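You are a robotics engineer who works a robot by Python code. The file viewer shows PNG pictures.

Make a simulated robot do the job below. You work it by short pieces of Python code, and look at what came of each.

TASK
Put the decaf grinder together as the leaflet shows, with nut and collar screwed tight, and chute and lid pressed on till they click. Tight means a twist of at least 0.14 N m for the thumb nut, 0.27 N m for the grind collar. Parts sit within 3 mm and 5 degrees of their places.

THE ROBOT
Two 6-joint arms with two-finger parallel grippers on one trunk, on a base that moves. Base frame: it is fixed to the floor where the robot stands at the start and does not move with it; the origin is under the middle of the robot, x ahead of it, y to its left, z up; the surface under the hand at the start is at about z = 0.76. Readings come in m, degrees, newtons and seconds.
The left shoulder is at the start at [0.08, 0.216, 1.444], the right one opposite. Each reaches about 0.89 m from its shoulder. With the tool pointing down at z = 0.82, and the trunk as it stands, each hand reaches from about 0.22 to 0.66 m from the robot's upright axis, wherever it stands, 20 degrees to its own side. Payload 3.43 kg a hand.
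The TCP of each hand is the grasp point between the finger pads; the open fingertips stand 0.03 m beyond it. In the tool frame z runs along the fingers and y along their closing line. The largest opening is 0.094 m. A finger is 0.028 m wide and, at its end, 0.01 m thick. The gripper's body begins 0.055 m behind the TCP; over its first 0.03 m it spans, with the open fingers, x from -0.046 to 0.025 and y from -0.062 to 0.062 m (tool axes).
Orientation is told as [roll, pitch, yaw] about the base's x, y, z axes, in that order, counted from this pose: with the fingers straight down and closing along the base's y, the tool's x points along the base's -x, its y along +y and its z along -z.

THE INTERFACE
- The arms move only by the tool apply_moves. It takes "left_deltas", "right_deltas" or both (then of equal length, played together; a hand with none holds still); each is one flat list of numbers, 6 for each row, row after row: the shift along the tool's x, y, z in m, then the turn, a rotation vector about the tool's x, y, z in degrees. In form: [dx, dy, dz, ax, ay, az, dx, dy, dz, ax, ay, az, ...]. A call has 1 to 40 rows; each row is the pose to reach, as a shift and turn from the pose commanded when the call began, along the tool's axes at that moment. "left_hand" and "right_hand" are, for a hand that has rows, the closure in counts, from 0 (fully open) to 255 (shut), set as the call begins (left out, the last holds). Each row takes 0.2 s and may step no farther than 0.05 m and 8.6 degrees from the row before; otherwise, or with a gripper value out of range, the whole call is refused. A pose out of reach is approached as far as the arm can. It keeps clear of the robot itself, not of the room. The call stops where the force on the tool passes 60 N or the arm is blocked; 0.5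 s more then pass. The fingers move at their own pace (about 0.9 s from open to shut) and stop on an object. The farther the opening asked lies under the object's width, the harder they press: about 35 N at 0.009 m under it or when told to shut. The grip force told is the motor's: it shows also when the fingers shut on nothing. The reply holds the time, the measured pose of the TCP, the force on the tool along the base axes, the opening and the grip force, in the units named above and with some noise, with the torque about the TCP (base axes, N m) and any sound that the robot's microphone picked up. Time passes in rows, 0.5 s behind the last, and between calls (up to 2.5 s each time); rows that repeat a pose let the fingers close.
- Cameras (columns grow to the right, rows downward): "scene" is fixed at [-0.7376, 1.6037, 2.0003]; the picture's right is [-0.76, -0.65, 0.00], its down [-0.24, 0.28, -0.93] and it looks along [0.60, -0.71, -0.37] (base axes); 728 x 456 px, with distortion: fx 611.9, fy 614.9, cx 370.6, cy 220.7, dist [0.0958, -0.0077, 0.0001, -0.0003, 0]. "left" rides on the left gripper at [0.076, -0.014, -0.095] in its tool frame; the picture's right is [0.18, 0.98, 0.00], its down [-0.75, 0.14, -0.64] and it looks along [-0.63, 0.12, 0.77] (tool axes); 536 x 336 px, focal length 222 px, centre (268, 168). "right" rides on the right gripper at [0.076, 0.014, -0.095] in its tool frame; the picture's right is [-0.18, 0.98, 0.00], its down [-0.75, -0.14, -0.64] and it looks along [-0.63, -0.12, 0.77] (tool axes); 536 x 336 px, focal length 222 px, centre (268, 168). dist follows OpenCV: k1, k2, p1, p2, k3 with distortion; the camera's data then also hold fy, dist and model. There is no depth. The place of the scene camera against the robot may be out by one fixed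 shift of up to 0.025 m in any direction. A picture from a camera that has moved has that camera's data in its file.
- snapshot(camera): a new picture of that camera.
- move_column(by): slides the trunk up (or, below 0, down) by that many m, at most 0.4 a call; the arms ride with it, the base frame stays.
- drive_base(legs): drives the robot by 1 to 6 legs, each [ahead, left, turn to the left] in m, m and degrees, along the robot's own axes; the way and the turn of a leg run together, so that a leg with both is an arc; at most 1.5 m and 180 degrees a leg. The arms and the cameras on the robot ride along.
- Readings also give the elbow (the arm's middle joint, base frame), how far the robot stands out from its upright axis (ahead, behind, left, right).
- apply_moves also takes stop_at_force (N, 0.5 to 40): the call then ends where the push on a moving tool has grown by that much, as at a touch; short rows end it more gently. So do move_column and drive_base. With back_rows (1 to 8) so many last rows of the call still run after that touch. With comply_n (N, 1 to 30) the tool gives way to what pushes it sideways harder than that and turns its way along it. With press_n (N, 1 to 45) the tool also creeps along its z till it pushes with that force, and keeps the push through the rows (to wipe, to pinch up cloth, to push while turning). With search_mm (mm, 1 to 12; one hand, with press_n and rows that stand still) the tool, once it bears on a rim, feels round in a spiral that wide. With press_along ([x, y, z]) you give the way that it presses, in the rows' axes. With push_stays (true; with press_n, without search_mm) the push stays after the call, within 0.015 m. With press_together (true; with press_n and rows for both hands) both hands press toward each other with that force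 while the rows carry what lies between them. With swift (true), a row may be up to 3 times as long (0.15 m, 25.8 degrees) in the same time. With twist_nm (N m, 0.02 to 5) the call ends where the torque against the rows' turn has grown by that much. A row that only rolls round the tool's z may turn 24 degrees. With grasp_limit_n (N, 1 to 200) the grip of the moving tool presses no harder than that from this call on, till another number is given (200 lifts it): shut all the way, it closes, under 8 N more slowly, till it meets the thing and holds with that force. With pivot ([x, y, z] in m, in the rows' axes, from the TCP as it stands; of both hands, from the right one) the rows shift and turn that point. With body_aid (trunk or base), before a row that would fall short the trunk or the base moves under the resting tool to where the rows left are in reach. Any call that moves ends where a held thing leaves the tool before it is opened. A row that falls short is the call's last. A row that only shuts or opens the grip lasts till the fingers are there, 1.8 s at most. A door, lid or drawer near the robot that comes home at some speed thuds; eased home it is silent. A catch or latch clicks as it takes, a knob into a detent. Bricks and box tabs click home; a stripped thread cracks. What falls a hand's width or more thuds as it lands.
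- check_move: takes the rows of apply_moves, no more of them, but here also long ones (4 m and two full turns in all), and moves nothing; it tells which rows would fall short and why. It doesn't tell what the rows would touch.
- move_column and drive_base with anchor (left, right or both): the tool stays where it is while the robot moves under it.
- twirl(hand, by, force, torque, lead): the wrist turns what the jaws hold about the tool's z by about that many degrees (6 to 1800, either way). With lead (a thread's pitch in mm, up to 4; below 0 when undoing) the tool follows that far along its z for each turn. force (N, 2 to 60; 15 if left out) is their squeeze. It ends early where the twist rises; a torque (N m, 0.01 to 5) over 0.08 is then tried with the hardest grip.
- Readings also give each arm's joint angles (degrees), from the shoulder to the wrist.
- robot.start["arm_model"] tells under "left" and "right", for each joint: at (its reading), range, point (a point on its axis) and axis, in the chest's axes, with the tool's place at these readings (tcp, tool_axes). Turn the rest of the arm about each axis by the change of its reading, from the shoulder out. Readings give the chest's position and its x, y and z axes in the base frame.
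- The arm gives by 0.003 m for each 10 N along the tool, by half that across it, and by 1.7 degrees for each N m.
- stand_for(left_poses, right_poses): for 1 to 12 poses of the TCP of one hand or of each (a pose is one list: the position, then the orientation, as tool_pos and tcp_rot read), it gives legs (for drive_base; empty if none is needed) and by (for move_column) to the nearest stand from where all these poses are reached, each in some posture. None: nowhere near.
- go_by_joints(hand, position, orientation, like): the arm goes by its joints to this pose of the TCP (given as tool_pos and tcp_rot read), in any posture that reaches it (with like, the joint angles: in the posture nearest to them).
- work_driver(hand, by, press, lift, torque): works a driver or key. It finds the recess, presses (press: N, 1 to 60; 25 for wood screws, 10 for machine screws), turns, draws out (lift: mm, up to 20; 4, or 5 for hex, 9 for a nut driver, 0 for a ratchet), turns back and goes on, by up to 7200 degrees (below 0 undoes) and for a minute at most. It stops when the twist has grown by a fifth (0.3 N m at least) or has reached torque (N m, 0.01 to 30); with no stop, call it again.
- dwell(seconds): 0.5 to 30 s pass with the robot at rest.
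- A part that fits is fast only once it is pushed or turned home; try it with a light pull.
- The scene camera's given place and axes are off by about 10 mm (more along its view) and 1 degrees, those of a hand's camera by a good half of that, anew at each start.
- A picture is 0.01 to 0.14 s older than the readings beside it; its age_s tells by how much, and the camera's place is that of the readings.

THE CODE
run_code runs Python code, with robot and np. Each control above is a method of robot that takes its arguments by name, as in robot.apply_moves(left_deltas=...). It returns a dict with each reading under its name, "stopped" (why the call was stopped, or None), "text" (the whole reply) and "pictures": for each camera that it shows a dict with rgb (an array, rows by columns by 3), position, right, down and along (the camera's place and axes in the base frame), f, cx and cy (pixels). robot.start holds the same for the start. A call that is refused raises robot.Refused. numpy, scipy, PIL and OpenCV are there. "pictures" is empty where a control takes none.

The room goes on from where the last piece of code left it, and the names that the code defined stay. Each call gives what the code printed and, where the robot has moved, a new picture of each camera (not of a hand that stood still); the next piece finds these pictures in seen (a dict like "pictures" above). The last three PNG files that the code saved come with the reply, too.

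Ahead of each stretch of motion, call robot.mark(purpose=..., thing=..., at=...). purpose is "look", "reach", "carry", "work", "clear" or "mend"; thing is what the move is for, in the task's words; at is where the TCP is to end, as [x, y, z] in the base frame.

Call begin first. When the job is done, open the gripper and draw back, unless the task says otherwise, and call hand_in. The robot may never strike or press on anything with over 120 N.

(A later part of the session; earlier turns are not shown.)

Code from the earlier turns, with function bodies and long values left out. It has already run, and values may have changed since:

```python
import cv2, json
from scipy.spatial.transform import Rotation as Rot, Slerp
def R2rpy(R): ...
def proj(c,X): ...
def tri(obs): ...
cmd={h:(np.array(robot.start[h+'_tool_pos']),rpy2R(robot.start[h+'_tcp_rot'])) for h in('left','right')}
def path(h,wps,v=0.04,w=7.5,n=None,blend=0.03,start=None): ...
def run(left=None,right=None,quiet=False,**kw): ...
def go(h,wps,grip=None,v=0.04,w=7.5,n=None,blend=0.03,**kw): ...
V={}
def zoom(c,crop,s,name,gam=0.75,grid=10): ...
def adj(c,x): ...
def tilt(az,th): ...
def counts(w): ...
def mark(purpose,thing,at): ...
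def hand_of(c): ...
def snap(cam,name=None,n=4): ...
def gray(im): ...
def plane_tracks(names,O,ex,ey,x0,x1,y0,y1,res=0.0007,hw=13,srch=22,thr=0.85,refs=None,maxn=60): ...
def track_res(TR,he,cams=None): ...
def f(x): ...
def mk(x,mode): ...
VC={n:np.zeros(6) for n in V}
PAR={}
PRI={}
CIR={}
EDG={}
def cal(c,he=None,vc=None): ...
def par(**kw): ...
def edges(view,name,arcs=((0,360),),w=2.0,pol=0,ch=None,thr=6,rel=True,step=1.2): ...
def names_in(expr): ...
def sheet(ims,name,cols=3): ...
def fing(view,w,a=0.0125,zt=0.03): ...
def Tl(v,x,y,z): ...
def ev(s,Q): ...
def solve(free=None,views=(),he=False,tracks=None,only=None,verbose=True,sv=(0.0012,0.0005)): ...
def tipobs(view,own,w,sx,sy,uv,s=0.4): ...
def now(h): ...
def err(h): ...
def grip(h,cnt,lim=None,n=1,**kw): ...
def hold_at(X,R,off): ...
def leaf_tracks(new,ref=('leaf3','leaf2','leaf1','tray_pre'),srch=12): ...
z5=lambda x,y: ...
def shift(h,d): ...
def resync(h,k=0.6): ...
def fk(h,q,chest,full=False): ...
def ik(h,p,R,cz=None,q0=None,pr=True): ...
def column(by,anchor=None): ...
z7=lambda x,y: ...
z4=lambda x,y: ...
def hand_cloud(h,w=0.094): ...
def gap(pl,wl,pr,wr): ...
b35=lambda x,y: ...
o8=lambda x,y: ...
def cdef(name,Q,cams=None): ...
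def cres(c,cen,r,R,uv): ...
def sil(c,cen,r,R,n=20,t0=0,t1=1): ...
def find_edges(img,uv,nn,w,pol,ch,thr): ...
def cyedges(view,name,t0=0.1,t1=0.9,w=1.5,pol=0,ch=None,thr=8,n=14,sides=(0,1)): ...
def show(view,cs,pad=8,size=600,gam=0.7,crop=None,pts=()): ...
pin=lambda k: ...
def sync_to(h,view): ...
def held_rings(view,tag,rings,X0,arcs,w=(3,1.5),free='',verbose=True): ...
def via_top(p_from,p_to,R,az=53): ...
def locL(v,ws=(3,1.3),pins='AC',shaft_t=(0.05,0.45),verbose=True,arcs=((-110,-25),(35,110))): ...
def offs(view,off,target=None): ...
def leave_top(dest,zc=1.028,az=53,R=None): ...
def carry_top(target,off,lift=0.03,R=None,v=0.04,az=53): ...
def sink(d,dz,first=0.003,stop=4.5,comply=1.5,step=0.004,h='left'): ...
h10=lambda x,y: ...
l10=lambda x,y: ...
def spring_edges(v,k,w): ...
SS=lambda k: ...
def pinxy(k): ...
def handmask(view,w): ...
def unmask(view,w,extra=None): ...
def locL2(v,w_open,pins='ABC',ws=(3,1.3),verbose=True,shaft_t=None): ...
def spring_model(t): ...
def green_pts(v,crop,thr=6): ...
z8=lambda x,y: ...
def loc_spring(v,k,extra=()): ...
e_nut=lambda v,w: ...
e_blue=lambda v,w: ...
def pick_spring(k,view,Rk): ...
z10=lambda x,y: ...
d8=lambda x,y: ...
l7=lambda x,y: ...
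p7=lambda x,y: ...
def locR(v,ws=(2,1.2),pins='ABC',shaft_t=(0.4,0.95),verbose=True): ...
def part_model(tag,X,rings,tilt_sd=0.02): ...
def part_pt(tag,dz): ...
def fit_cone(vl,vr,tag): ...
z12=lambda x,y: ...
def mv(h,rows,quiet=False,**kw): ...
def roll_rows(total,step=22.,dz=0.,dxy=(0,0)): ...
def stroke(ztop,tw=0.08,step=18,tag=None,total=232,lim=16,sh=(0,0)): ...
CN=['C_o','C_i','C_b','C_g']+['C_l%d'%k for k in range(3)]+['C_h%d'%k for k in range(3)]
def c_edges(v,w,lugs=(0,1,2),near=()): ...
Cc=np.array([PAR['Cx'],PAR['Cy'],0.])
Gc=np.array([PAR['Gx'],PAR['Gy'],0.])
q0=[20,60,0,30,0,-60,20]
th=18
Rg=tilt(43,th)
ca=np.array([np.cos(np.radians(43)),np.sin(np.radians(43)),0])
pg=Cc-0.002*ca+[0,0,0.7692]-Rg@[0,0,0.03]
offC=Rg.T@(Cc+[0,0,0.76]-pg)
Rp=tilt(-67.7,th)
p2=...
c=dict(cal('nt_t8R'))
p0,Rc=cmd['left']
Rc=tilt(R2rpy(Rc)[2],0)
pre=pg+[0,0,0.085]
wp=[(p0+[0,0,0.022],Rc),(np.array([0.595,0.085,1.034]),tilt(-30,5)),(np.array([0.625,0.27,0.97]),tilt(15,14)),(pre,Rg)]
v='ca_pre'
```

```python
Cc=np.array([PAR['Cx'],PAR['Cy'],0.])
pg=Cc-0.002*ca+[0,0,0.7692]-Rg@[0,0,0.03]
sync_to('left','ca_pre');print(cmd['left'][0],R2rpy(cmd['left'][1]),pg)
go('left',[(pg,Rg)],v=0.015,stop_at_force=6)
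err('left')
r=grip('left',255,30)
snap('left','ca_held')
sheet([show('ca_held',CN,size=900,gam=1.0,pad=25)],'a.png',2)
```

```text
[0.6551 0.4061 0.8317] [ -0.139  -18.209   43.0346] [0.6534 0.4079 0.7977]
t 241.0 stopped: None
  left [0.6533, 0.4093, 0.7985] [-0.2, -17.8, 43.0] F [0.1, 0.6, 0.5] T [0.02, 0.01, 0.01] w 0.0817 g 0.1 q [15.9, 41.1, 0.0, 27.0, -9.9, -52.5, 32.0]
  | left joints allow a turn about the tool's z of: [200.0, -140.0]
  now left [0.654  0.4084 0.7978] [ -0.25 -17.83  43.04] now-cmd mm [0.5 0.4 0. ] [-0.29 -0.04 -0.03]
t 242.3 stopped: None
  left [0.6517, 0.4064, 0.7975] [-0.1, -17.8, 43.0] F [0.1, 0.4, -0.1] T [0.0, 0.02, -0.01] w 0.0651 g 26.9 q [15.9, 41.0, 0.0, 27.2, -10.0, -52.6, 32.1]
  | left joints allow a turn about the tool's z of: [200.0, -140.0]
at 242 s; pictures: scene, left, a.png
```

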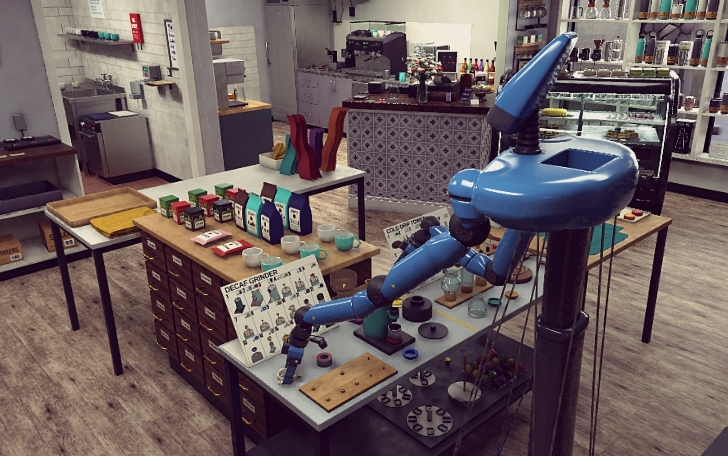

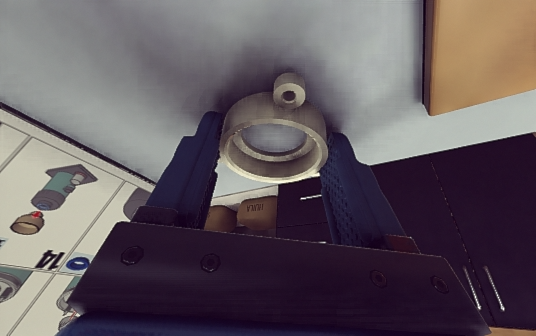

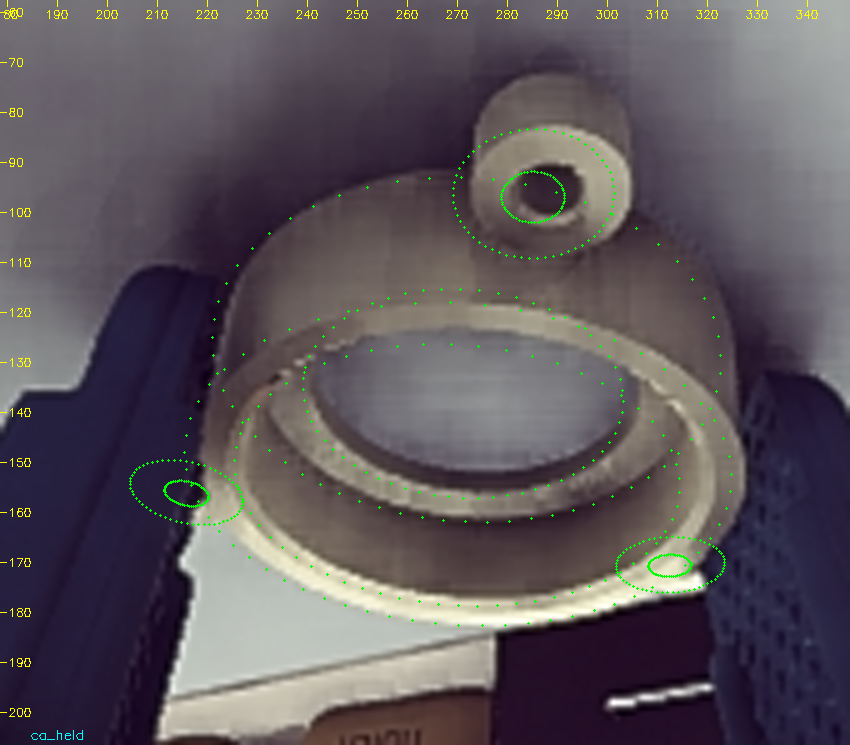

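```python
def rigid(tag,X,yaw,parts,tilt_sd=0.01,sd=0.02):
    """parts: {suffix:(radius of centre, angle, height, circle radius)}"""
    par(**{tag+'x':(X[0],sd),tag+'y':(X[1],sd),tag+'z':(X[2],sd),tag+'a':(0,tilt_sd),tag+'b':(0,tilt_sd),tag+'w':(np.radians(yaw),0.1)})
    for k,(rc,ph,h,r) in parts.items():
        dx='(%s)*np.cos(%sw+%f)'%(rc,tag,np.radians(ph));dy='(%s)*np.sin(%sw+%f)'%(rc,tag,np.radians(ph))
        CIR[tag+'_'+k]=('{t}x+{dx}+{t}b*({h}),{t}y+{dy}-{t}a*({h}),{t}z+({h})+{t}a*{dy}-{t}b*{dx},{r},{t}a,{t}b'.format(t=tag,dx=dx,dy=dy,h=h,r=r),)
    return [tag+'_'+k for k in parts]
def rpose(tag):
    return np.array([PAR[tag+k] for k in'xyz']),Rot.from_rotvec([PAR[tag+'a'],PAR[tag+'b'],0]).as_matrix()@Rot.from_euler('z',PAR[tag+'w']).as_matrix()
def rset(tag,X,Q):
    z=Q[:,2];PAR.update({tag+'x':X[0],tag+'y':X[1],tag+'z':X[2],tag+'a':-z[1],tag+'b':z[0],tag+'w':np.arctan2(Q[1,0],Q[0,0])})
    for k in'xyzabw': PRI[tag+k]=(PAR[tag+k],PRI[tag+k][1])
def in_tool(tag,view):
    p,R=cal(view)['tp'];X,Q=rpose(tag);return R.T@(X-p),R.T@Q
CP={'o':(0,0,0.0189,0.0336),'i':(0,0,0.0168,0.0268),'b':(0,0,0,0.0336),'g':(0,0,0.0041,0.0211),'g2':(0,0,0.0041,0.0268)}
for k in range(3):
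    CP['l%d'%k]=(0.0409,120*k,0.0108,0.0079);CP['h%d'%k]=(0.0409,120*k,0.0108,0.0032);CP['lb%d'%k]=(0.0409,120*k,0,0.0079)
def car_edges(v,t,w):
    edges(v,t+'_o',[(-70,-25),(20,75),(150,210)],w,0,thr=12);edges(v,t+'_i',[(110,250)],w,1,thr=12)
    edges(v,t+'_b',[(-55,-20),(20,55)],w,0,thr=6)
    edges(v,t+'_g',[(120,240)],w,1,thr=12);edges(v,t+'_g2',[(120,240)],w,-1,thr=12)
    edges(v,t+'_l0',[(-130,130)],w,0,thr=12);edges(v,t+'_h0',[(-100,100)],w,1,thr=12,step=.8);edges(v,t+'_lb0',[(-70,70)],w,0,thr=6)
N0=rigid('K0',Cc+[0,0,0.76],223.07,CP,0.005)
N1=rigid('K1',Cc+[-0.001,0.0016,0.76],223.07,CP,0.005)
for w in(2.5,1.3):
    car_edges('ca_pre','K0',w);solve('K0',verbose=w<2)
    car_edges('ca_held','K1',w);solve('K1',verbose=w<2)
print(np.degrees(PAR['K0w']),np.degrees(PAR['K1w']))
oC,QC=in_tool('K1','ca_held');print(oC)
sel=lambda N:[n for n in N if not n.endswith(('lb1','lb2'))]
sheet([show('ca_pre',sel(N0),size=750,gam=1.0,pad=10),show('ca_held',sel(N1),size=900,gam=1.0,pad=10)],'a.png',2)
```

```text
K0x=661.0(0.1)  K0y=414.9(0.1)  K0z=761.5(0.2)  K0a=-4.6(2.4)  K0b=4.5(2.4)  K0w=3897.2(1.7)
rms px: ca_pre/K0_i:1.20 ca_pre/K0_lb0:0.62
K1x=659.6(0.1)  K1y=415.5(0.1)  K1z=760.5(0.1)  K1a=-4.6(2.1)  K1b=5.6(1.9)  K1w=3888.7(1.7)
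rms px: ca_held/K1_lb0:0.82
223.29034417157837 222.80430006238126
[0.0007 0.0001 0.0376]
at 242 s; pictures: a.png
```

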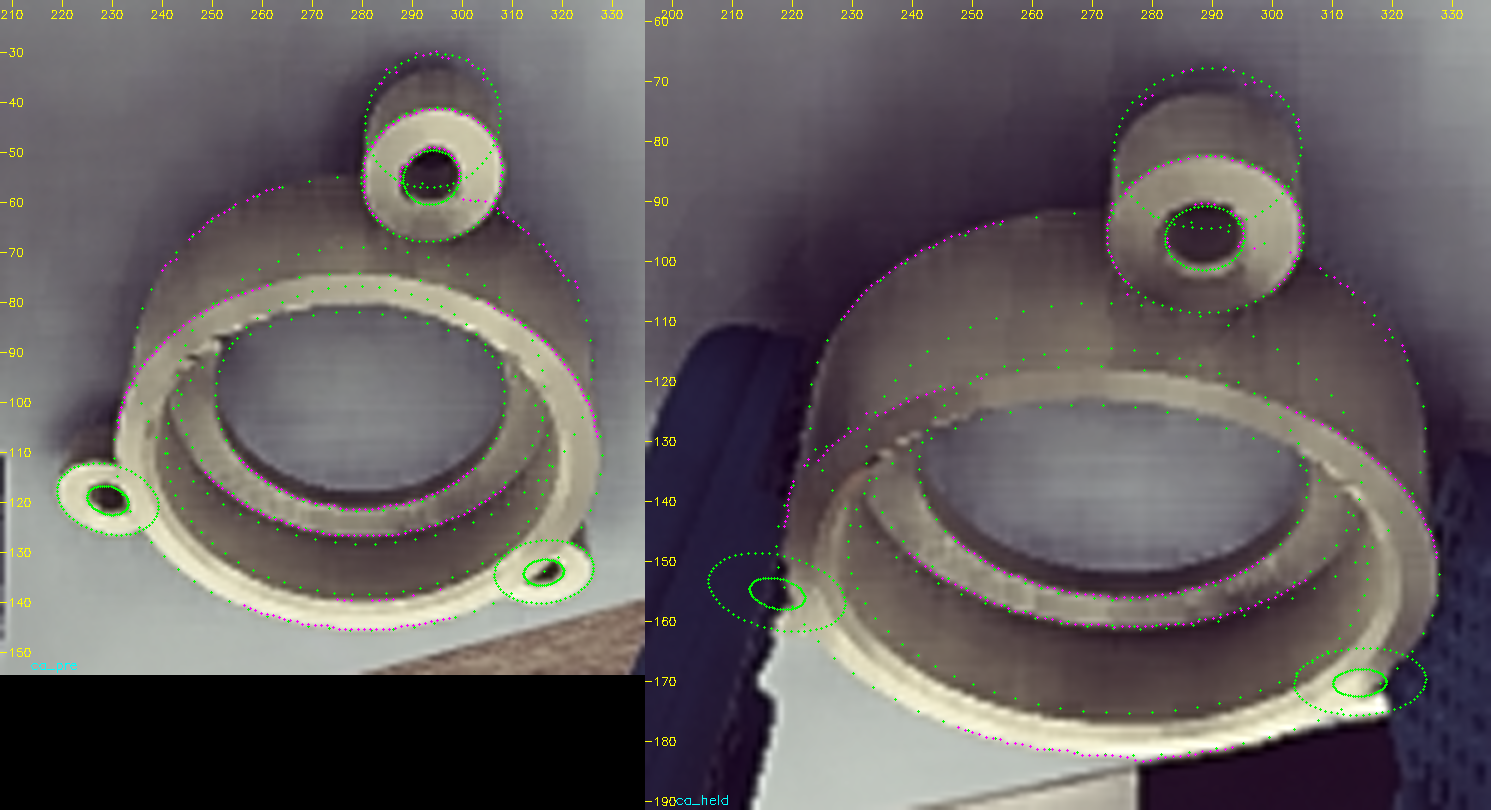

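```python
par(Sh=(0.0192,0.001),So=(0.0334,0.001),Sih=(0.0178,0.002),Si=(0.0268,0.001),Sg=(0.004,0.001),Sgr=(0.021,0.001),Slh=(0.0108,0.001),Slb=(0.003,0.002),Slr=(0.0078,0.001),Shr=(0.0032,0.001))
CP={'o':(0,0,'Sh','So'),'i':(0,0,'Sih','Si'),'b':(0,0,0,'So'),'g':(0,0,'Sg','Sgr'),'g2':(0,0,'Sg','Si')}
for k in range(3):
    CP['l%d'%k]=(0.0409,120*k,'Slh','Slr');CP['h%d'%k]=(0.0409,120*k,'Slh','Shr');CP['lb%d'%k]=(0.0409,120*k,'Slb','Slr')
N0=rigid('K0',Cc+[0,0,0.76],223.07,CP,0.002);PRI['K0z']=(0.76,0.0006)
N1=rigid('K1',Cc+[-0.001,0.0006,0.76],223.07,CP,0.003);PRI['K1z']=(0.76,0.0008)
def car_edges(v,t,w):
    edges(v,t+'_o',[(-15,70),(150,210)],w,0,thr=12);edges(v,t+'_i',[(110,250)],w,1,thr=12)
    edges(v,t+'_b',[(-55,-20),(20,55)],w,0,thr=6)
    edges(v,t+'_g',[(120,240)],w,1,thr=12);edges(v,t+'_g2',[(120,240)],w,-1,thr=12)
    edges(v,t+'_l0',[(-130,130)],w,0,thr=12);edges(v,t+'_h0',[(-100,100)],w,1,thr=12,step=.8);edges(v,t+'_lb0',[(-70,70)],w,0,thr=6)
SH=['Sh','So','Sih','Si','Sg','Sgr','Slh','Slb','Slr','Shr']
for w in(2.2,1.3,1.1):
    car_edges('ca_pre','K0',w);car_edges('ca_held','K1',w)
    edges('ca_pre','K0_h1',[(0,360)],w,1,thr=12,step=.8);edges('ca_pre','K0_l1',[(60,150)],w,-1,thr=12)
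    edges('ca_pre','K0_o',[(-100,70),(150,210)],w,0,thr=12)
    solve(SH+['K0'+k for k in'xyzabw']+['K1'+k for k in'xyzabw'],verbose=w<1.2)
print(np.degrees(PAR['K0w']),np.degrees(PAR['K1w']))
oC,QC=in_tool('K1','ca_held');print(oC)
sheet([show('ca_pre',sel(N0),size=750,gam=1.0,pad=10),show('ca_held',sel(N1),size=900,gam=1.0,pad=10)],'a.png',2)
```

```text
Sh=19.9(0.1)  So=33.4(0.1)  Sih=18.1(0.2)  Si=28.4(0.2)  Sg=3.8(0.2)  Sgr=21.8(0.2)  Slh=11.7(0.1)  Slb=4.0(0.2)  Slr=7.8(0.0)  Shr=3.4(0.0)  K0x=661.4(0.1)  K0y=415.3(0.1)  K0z=759.8(0.2)  K0a=-0.8(1.6)  K0b=0.3(1.5)  K0w=3893.1(1.1)  K1x=659.6(0.1)  K1y=415.6(0.2)  K1z=759.7(0.2)  K1a=-2.9(1.8)  K1b=1.1(1.7)  K1w=3894.5(1.6)
rms px: 
223.05915671326127 223.13763847156667
[0.0009 0.0002 0.0384]
at 242 s; pictures: a.png
```

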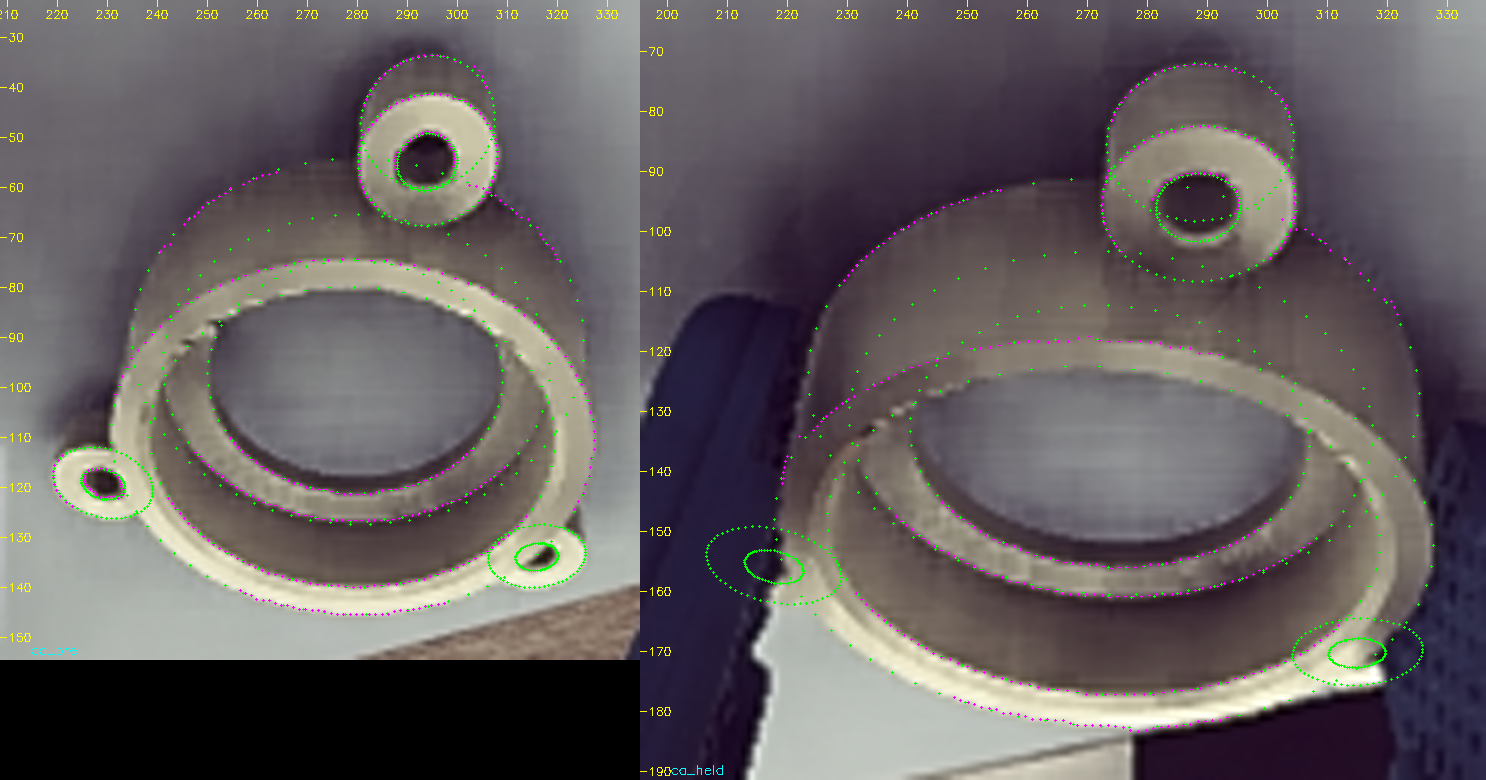

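```python
def pose_for(X,yaw,o,Q):
    R=Rot.from_euler('z',yaw,degrees=True).as_matrix()@Q.T; return (np.array(X)-R@o,R)
yawP=np.degrees(PAR['Gpa'])+120
hov=pose_for(Gc+[0,0,0.964],yawP,oC,QC);print(hov[0],R2rpy(hov[1]))
resync('left',0.6);p0,Rc=cmd['left']
top_=pose_for(Gc+[0,0,1.003],yawP,oC,QC)
wp=[(p0+[0,0,0.04],Rc),(np.array([0.625,0.25,0.965]),tilt(-10,18)),(top_[0]+[0.005,0.085,0.001],tilt(-58,18)),(top_[0]+[0,0.008,0],hov[1]),(top_[0]+[0,0,-0.008],hov[1]),hov]
rows=path('left',wp,v=0.035,blend=0.01)
for p,R in rows: X=p+R@oC;print(np.round(X-Gc,3),round(R2rpy(R)[2]),end='; ')
for p,R in rows[-8::3]: ik('left',p,R,q0=[-16,30,0,90,15,-109,-45])
```

```text
[0.5868 0.0161 1.0008] [ -0.0893 -17.882  -67.8299]
[0.069 0.41  0.772] 43; [0.069 0.407 0.801] 42; [0.066 0.385 0.819] 35; [0.063 0.362 0.837] 28; [0.06  0.339 0.855] 20; [0.057 0.316 0.872] 13; [0.053 0.292 0.89 ] 6; [0.049 0.269 0.908] -1; [0.045 0.246 0.925] -9; [0.04  0.222 0.938] -16; [0.035 0.198 0.949] -23; [0.029 0.174 0.961] -31; [0.023 0.15  0.972] -38; [0.017 0.127 0.984] -45; [0.011 0.103 0.996] -53; [0.006 0.077 1.004] -59; [0.003 0.042 1.003] -63; [0.    0.009 1.001] -68; [ 0.    -0.     0.975] -68; [ 0.    -0.     0.964] -68; left [0.606 0.163 1.009] cz 1.394 q [  -2.   24.   96.   11. -105.  -32.] miss 0.0 elbow [0.26 0.21 1.08]
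left [0.591 0.092 1.041] cz 1.394 q [  -8.   27.   96.   15. -112.  -44.] miss 0.0 elbow [0.28 0.19 1.09]
left [0.587 0.016 1.012] cz 1.394 q [ -16.   28.   89.   15. -106.  -46.] miss 0.0 elbow [0.28 0.16 1.09]
at 242 s; pictures: none, as the robot has not moved
```

```python
mark('carry','carrier',pose_for(Gc+[0,0,0.947],yawP,oC,QC)[0])
rows=path('left',wp[:3]+[(top_[0]+[0,0.002,-0.002],hov[1])],v=0.036,blend=0.012)
rows+=[(hov[0]+[0,0,dz],hov[1]) for dz in(0.030,0.018,0.007,0.0)]
r=run(left=rows)
err('left')
snap('left','ca_hov');snap('right','ca_hovR')
p,R=cal('ca_hov')['tp'];N2=rigid('K2',p+R@oC,yawP,CP,0.01);rset('K2',p+R@oC,R@QC)
sheet([show('ca_hov',sel(N2)+['rim_o','rim_i','cy_pA','cy_pB','cy_pC'],size=800,gam=0.8,pad=10),show('ca_hovR',N2+['cy_pA','cy_pB','cy_pC'],size=800,crop=(385,60,536,190))],'a.png',2)
```

```text
t 247.3 stopped: None
  left [0.5864, 0.0163, 1.0013] [-0.1, -17.8, -67.8] F [-0.9, -1.2, -0.1] T [0.01, 0.01, 0.0] w 0.0651 g 27.2 q [-16.5, 27.6, 0.0, 88.6, 14.2, -104.4, -46.4]
  | left joints allow a turn about the tool's z of: [120.0, -210.0]
  now left [0.5857 0.0147 1.0015] [  0.14 -17.72 -67.92] now-cmd mm [-1.1 -1.4  0.7] [ 0.23 -0.14 -0.02]
at 247 s; pictures: scene, left, a.png
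```

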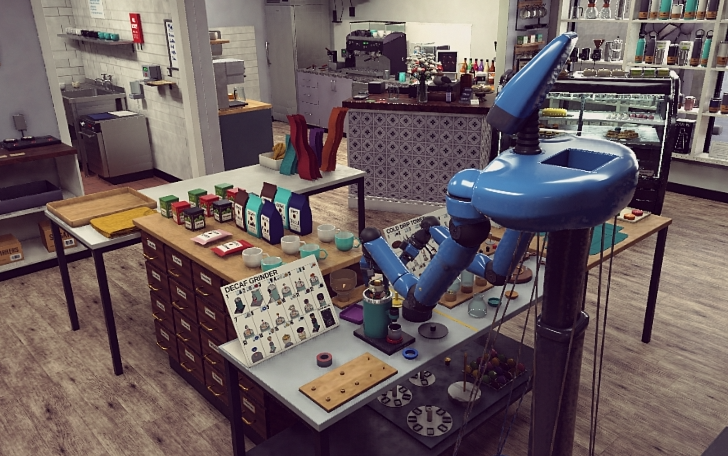

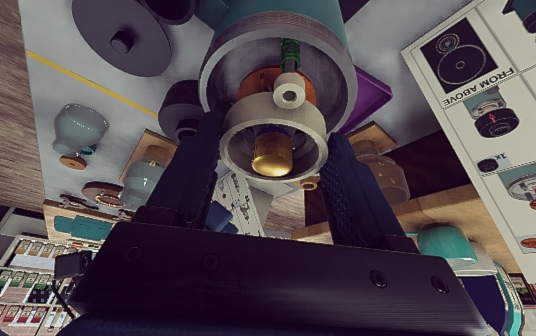

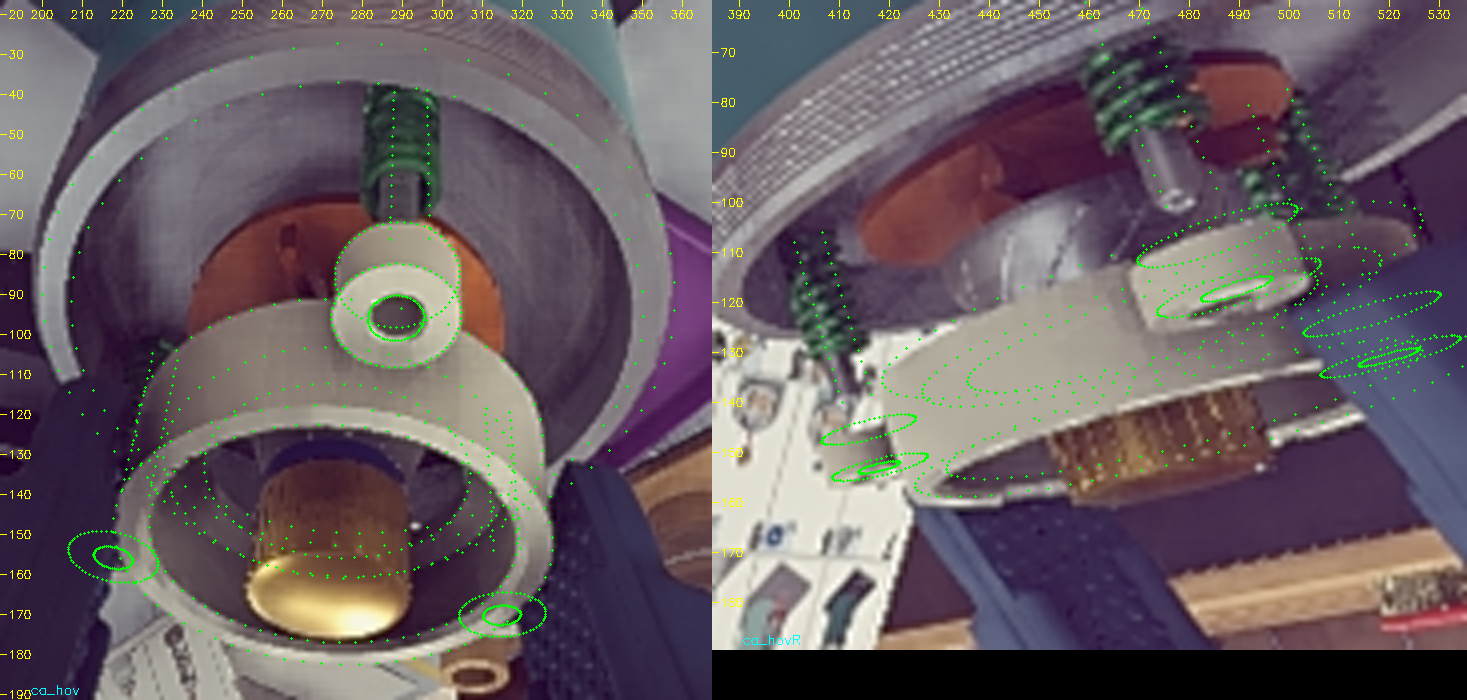

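```python
vL,vR='ca_hov','ca_hovR'
PAR['NZ']=0.9915;PRI['NZ']=(0.9915,0.001)
CIR['cy_nut']=('Gx,Gy,0.9745,ntr,0.9915',)
for w in(3,1.3):
    edges(vL,'rim_o',[(-85,-25),(25,100)],w,0,thr=10);edges(vL,'rim_i',[(-90,-12),(12,95)],w,0,thr=10)
    cyedges(vL,'cy_pB',0.72,0.88,min(w,2),1*0,thr=8,n=6)
    cyedges(vL,'cy_nut',0.2,0.8,min(w,2),0,thr=10,n=10)
    solve('zzz',views=[vL],verbose=w<2,sv=(0.0015,0.001))
for w in(2,1.2):
    cyedges(vR,'cy_pC',0.78,0.93,w,0,thr=4,n=6);cyedges(vR,'cy_pA',0.78,0.93,w,0,thr=4,n=5)
    edges(vR,'rim_i',[(40,100),(-130,-75)],w,1,thr=4);edges(vR,'rim_o',[(-40,-5),(20,40),(-130,-100)],w,-1,thr=4)
    solve('zzz',views=[vR],verbose=w<2,sv=(0.0006,0.0005))
p,R=cal(vL)['tp'];rset('K2',p+R@oC,R@QC);print('from left',(p+R@oC-Gc)*1e3,np.degrees(PAR['K2w'])-yawP,np.degrees([PAR['K2a'],PAR['K2b']]))
sheet([show(vL,['K2_o','K2_l0','K2_lb0','rim_o','rim_i','cy_pB','cy_nut'],size=800,gam=0.8,pad=10),show(vR,['K2_o','K2_b','K2_l1','K2_lb1','K2_l2','K2_lb2','K2_lb0','cy_pA','cy_pC','rim_i','rim_o'],size=950,crop=(380,40,536,190))],'a.png',2)
```

```text
rms px: ca_hov/rim_o:0.57
 vc ca_hov [-0.1  -0.35 -0.19  0.76  1.15  0.86]

rms px: ca_hovR/cy_pC:0.53 ca_hovR/rim_i:0.58 ca_hovR/rim_o:0.55
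 vc ca_hovR [ 1.19  0.28  1.18 -0.91 -0.32 -0.55]
from left [ -0.2176  -0.1368 965.5012] -0.03268973587819346 [ 0.2286 -0.1623]
at 247 s; pictures: a.png
```

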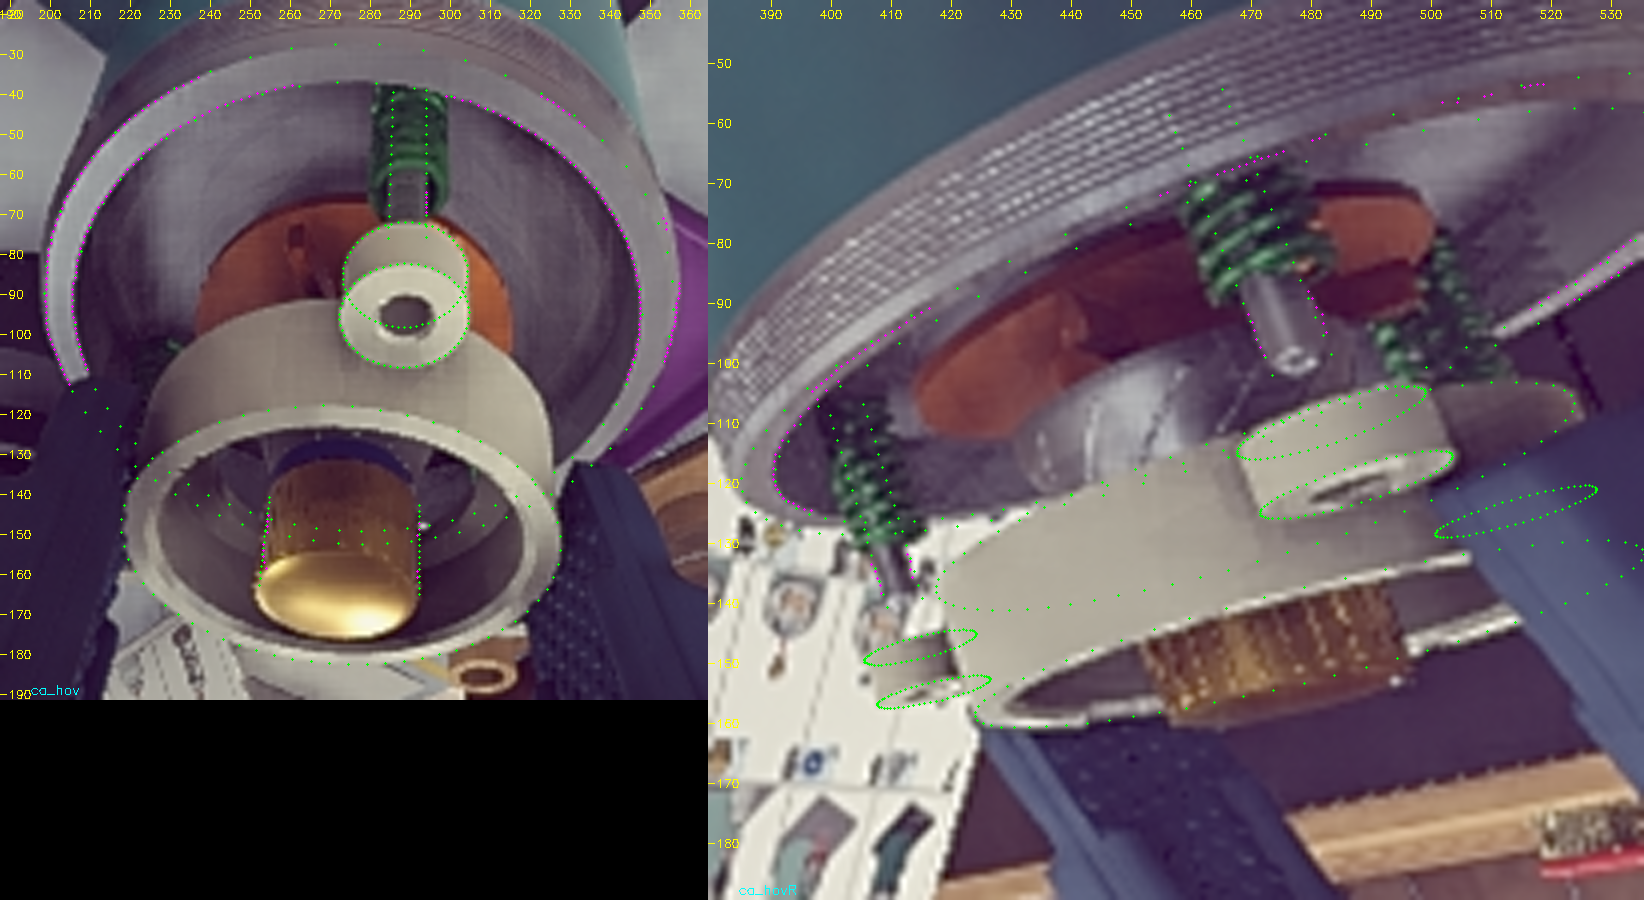

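```python
r=sink(np.array([0.0001,0.0001]),-0.0195,first=0.003,stop=3.5,comply=1.5)
snap('left','ca_dn');snap('right','ca_dnR')
p,R=cal('ca_dn')['tp'];print((p+R@oC-Gc)*1e3)
sheet([zoom(V['ca_dn'],(185,30,375,200),4,None),zoom(V['ca_dnR'],(380,40,536,190),5,None)],'a.png',2)
```

```text
t 249.2 stopped: stopped in row 7 (left hand): the force on the tool changed by as much as was asked; the commanded pose now lies on the row's line, as far along as the tool got
  left [0.5856, 0.0157, 0.9844] [-0.1, -17.8, -67.8] F [0.0, -1.3, 0.0] T [-0.02, 0.02, -0.01] w 0.0651 g 27.3 q [-16.4, 26.8, 0.0, 86.7, 14.2, -101.9, -47.1]
  | left joints allow a turn about the tool's z of: [120.0, -220.0] | stopped in row 7 (left hand): the force on the tool changed by as much as was asked; the commanded pose now lies on the row's line, as far along as the tool got
[ -1.418   -0.2384 948.6439]
at 249 s; pictures: scene, left, a.png
```

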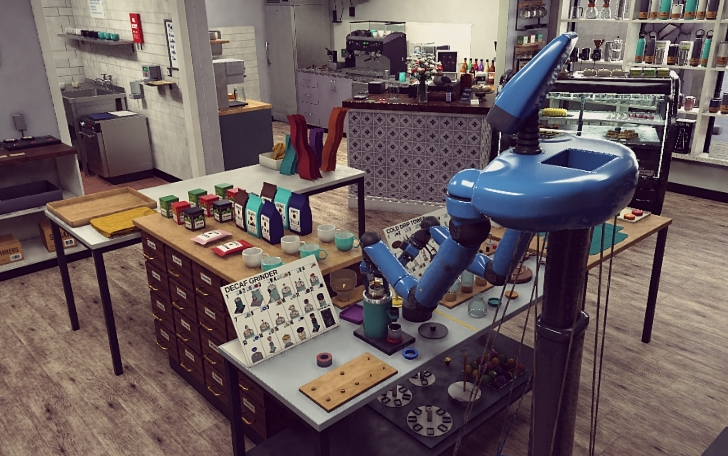

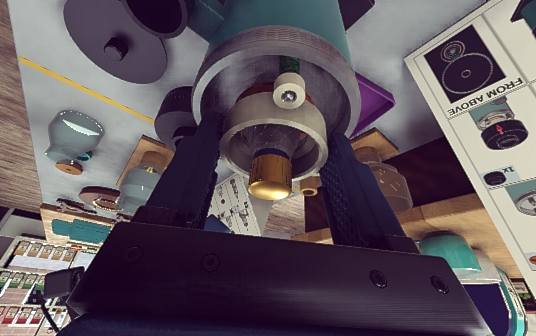

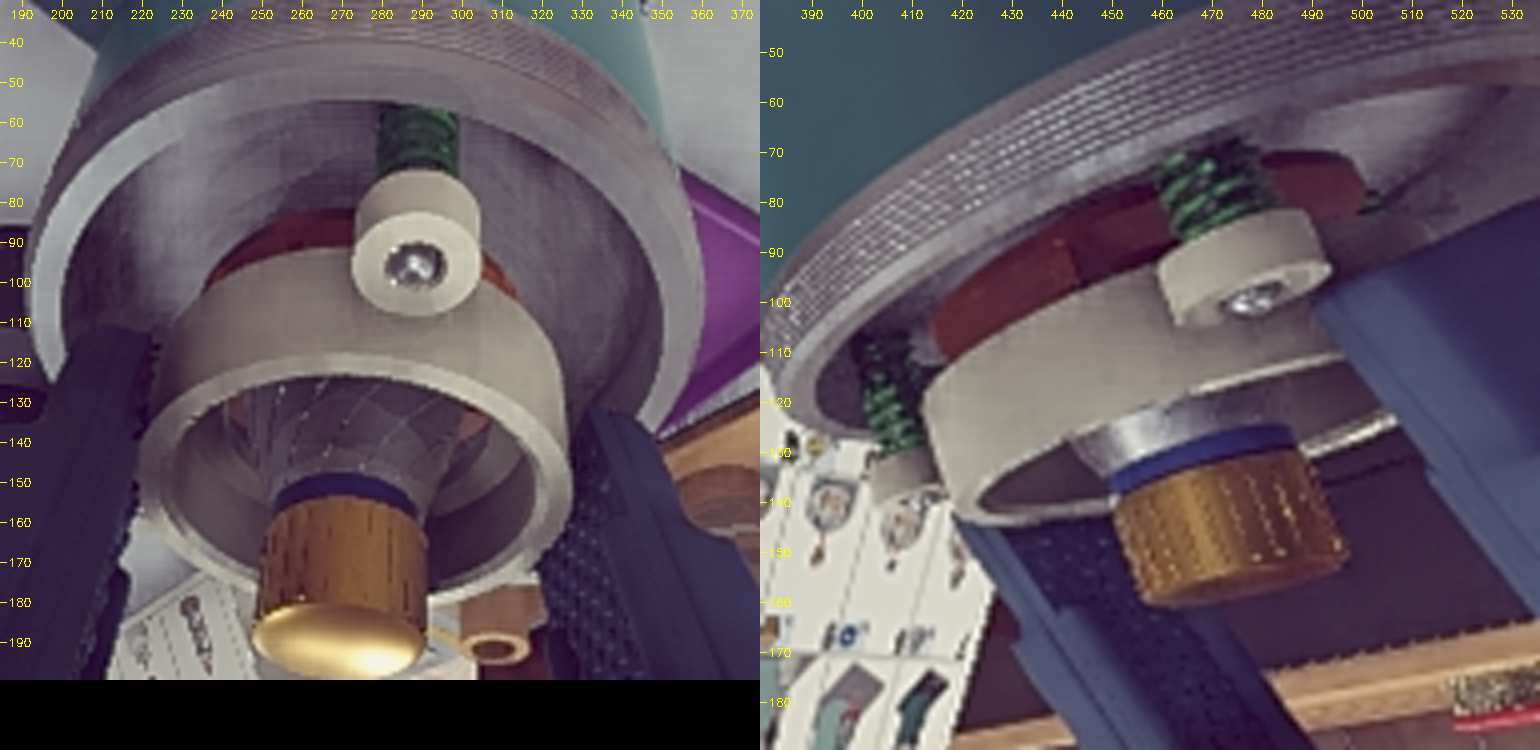

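```python
def find_views(X,rad_m,names=None,minpx=18,maxn=12,size=380,cols=4,gam=0.8,out='a.png'):
    ims=[];seenp=[];L=[]
    for v in (names or V):
        try: c=cal(v)
        except Exception: continue
        dd=(X-c['position'])@c['along']
        if dd<0.03: continue
        u,w=proj(c,X)[0];H,W=c['rgb'].shape[:2];rad=int(c['f']*rad_m/dd)+2
        if not(10<u<W-10 and 10<w<(H-10 if v.startswith('scene') else 225)) or rad<minpx: continue
        if names is None and any(np.linalg.norm(c['position']-q)<0.02 and np.dot(c['along'],a)>0.995 for q,a in seenp): continue
        seenp.append((c['position'],c['along']));L.append((rad,v,u,w,W,H))
    L.sort(reverse=True)
    for rad,v,u,w,W,H in L[:maxn]:
        x0,y0=max(0,int(u-rad)),max(0,int(w-rad));im=zoom(cal(v),(x0,y0,min(W,x0+2*rad),min(H,y0+2*rad)),max(1,int(size/2/rad)),None,gam,10 if rad<50 else 20);cv2.putText(im,v,(30,im.shape[0]-6),0,0.45,(0,255,255),1);ims.append(im)
    sheet(ims,out,cols);print([l[1] for l in L])
find_views(np.array([0.62,0.273,0.775]),0.045)
print({k:v for k,v in CIR.items() if k.startswith(('r','k'))},[(k,PAR[k]) for k in PAR if k[0] in 'rk'])
```

```text
['ww_pre', 'bw_at', 'bl_at', 'bw_up', 'bl_pre', 'bw_pre', 'cn_up', 'cn_pre', 's1_pre', 'nt_pre', 'sw_pre', 'ch_dnR', 'cn_h3', 'ch_hovR', 's1_dn', 'right0', 'cn_h2', 's1_hov', 'cn_hov', 's2_dn', 'obs0R', 'left0', 's3_dn', 's2_hov', 's3_hov', 'bw_h5', 'bw_hov', 'bw_h2']
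{'k_top': ('kx,ky,kz+cph,kr',), 'k_bot': ('kx,ky,kz,kr',), 'rim_o': ('Gx,Gy,Grz,Gro',), 'rim_i': ('Gx,Gy,Grz,Gri',)} [('kx', 0.4993562062634321), ('ky', 0.018229025229273575), ('kz', 0.8053161647575703), ('kr', 0.024630086230976254)]
at 249 s; pictures: a.png
```

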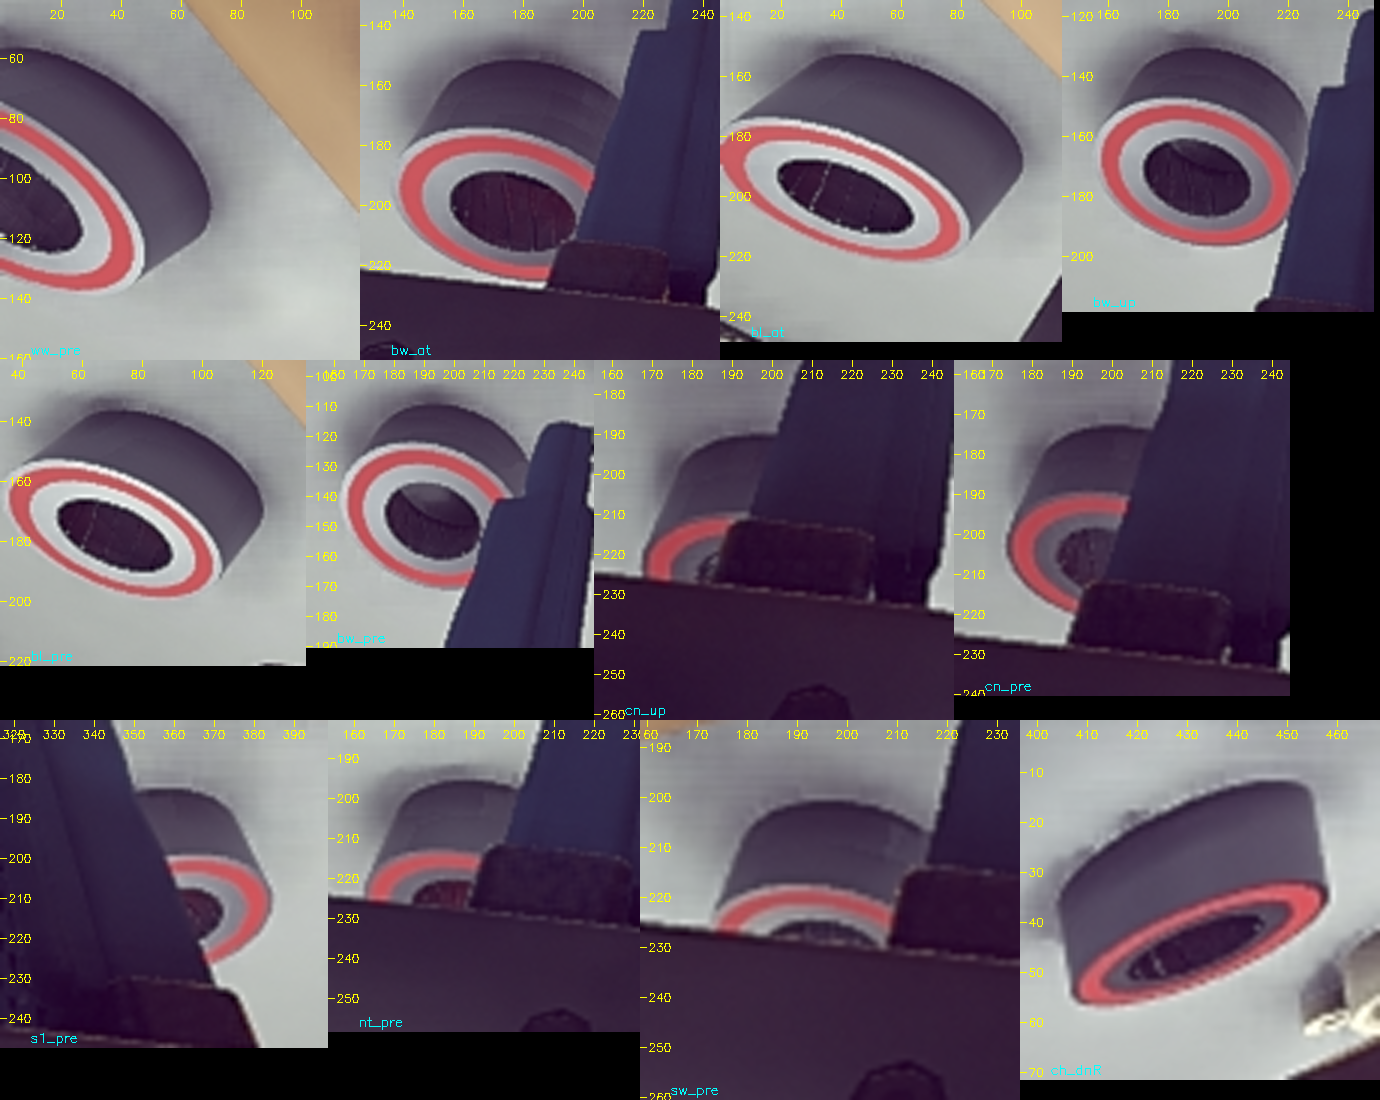

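```python
X,ee=tri([(cal('bl_pre'),71,178),(cal('bw_up'),189.5,178),(cal('ch_dnR'),432,45),(cal('bl_at'),41,200)]);print(X,ee)
par(Rx=X[0],Ry=X[1],Rz=X[2],Ro=0.0275,Rro=0.026,Rri=0.021,Rh=0.015)
CIR['R_o']=('Rx,Ry,Rz,Ro',);CIR['R_ro']=('Rx,Ry,Rz,Rro',);CIR['R_ri']=('Rx,Ry,Rz,Rri',);CIR['R_h']=('Rx,Ry,Rz,Rh',);CIR['R_b']=('Rx,Ry,zT,Ro',)
vs=['bl_pre','bw_up','bl_at','ch_dnR','left0']
red=np.array([.82,-.41,-.41])
for w in(2.5,1.3):
    for v in vs:
        edges(v,'R_h',[(0,360)],w,1,thr=15);edges(v,'R_ri',[(0,360)],w,1,ch=red,thr=10);edges(v,'R_ro',[(0,360)],w,-1,ch=red,thr=10)
        edges(v,'R_b',[(-70,70)],w,1,thr=10)
        if v.startswith('b'): edges(v,'R_o',[(-70,70)],min(w,1.5),-1,thr=15)
    unmask('bw_up',0.03)
    solve(['Rx','Ry','Rz','Ro','Rro','Rri','Rh'],views=vs,verbose=w<2)
RN=['R_o','R_ro','R_ri','R_h','R_b']
sheet([show(v,RN,size=520) for v in vs],'a.png',3)
```

```text
[0.6224 0.2707 0.7864] [0.0011, 0.0023, 0.0006, 0.0015]
Rx=623.3(0.1)  Ry=270.7(0.1)  Rz=785.0(0.1)  Ro=28.2(0.1)  Rro=26.0(0.0)  Rri=21.0(0.0)  Rh=14.8(0.0)
rms px: left0/nt_t:0.74 bl_at/x1_i:0.65 ch_dnR/R_ri:0.62
at 249 s; pictures: a.png
```

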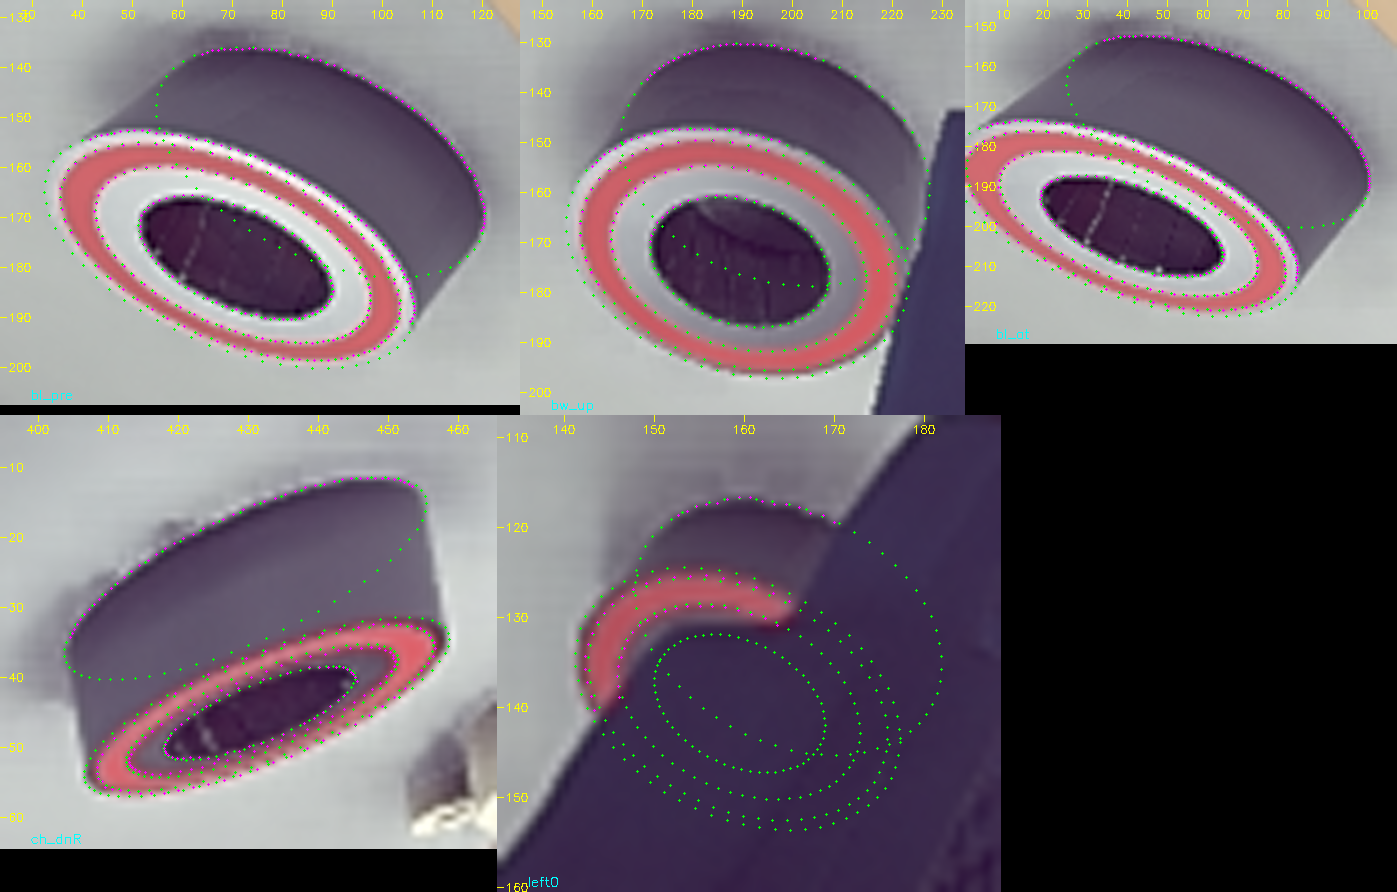

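```python
Rr=tilt(-30,0)
pr_=np.array([PAR['Rx'],PAR['Ry'],0.785-0.0072+0.03]);ik('left',pr_,Rr,q0=q0)
p0,Rc=cmd['left']
mark('clear','carrier',p0+[0,0,0.04])
grip('left',counts(0.076),quiet=True)
mark('reach','ring burr',pr_)
wp=[(p0+[0,0,0.03],Rc),(p0+[-0.004,0.035,0.045],tilt(-64,16)),(np.array([0.60,0.14,1.0]),tilt(-50,10)),(pr_+[-0.003,-0.015,0.07],tilt(-32,1)),(pr_+[0,0,0.03],Rr)]
go('left',wp,v=0.038,blend=0.012)
err('left')
snap('left','rb_pre');snap('right','ca_doneR')
sheet([show('rb_pre',RN,size=700,pad=15),zoom(V['ca_doneR'],(380,40,536,190),5,None)],'a.png',2)
```

```text
left [0.623 0.271 0.808] cz 1.394 q [  6.  37.  39.   0. -76. -36.] miss 0.0 elbow [0.33 0.24 1.13]
t 253.2 stopped: None
  left [0.6226, 0.2698, 0.8385] [0.0, -0.2, -30.1] F [0.6, -0.1, -0.1] T [-0.01, 0.0, -0.03] w 0.0763 g 0.1 q [5.7, 34.0, 0.0, 49.9, 0.0, -83.6, -35.8]
  | left joints allow a turn about the tool's z of: [130.0, -200.0]
  now left [0.6232 0.2701 0.8384] [  0.15  -0.24 -30.  ] now-cmd mm [-0.1 -0.6  0.6] [ 0.01 -0.28 -0.  ]
at 253 s; pictures: scene, left, a.png
```

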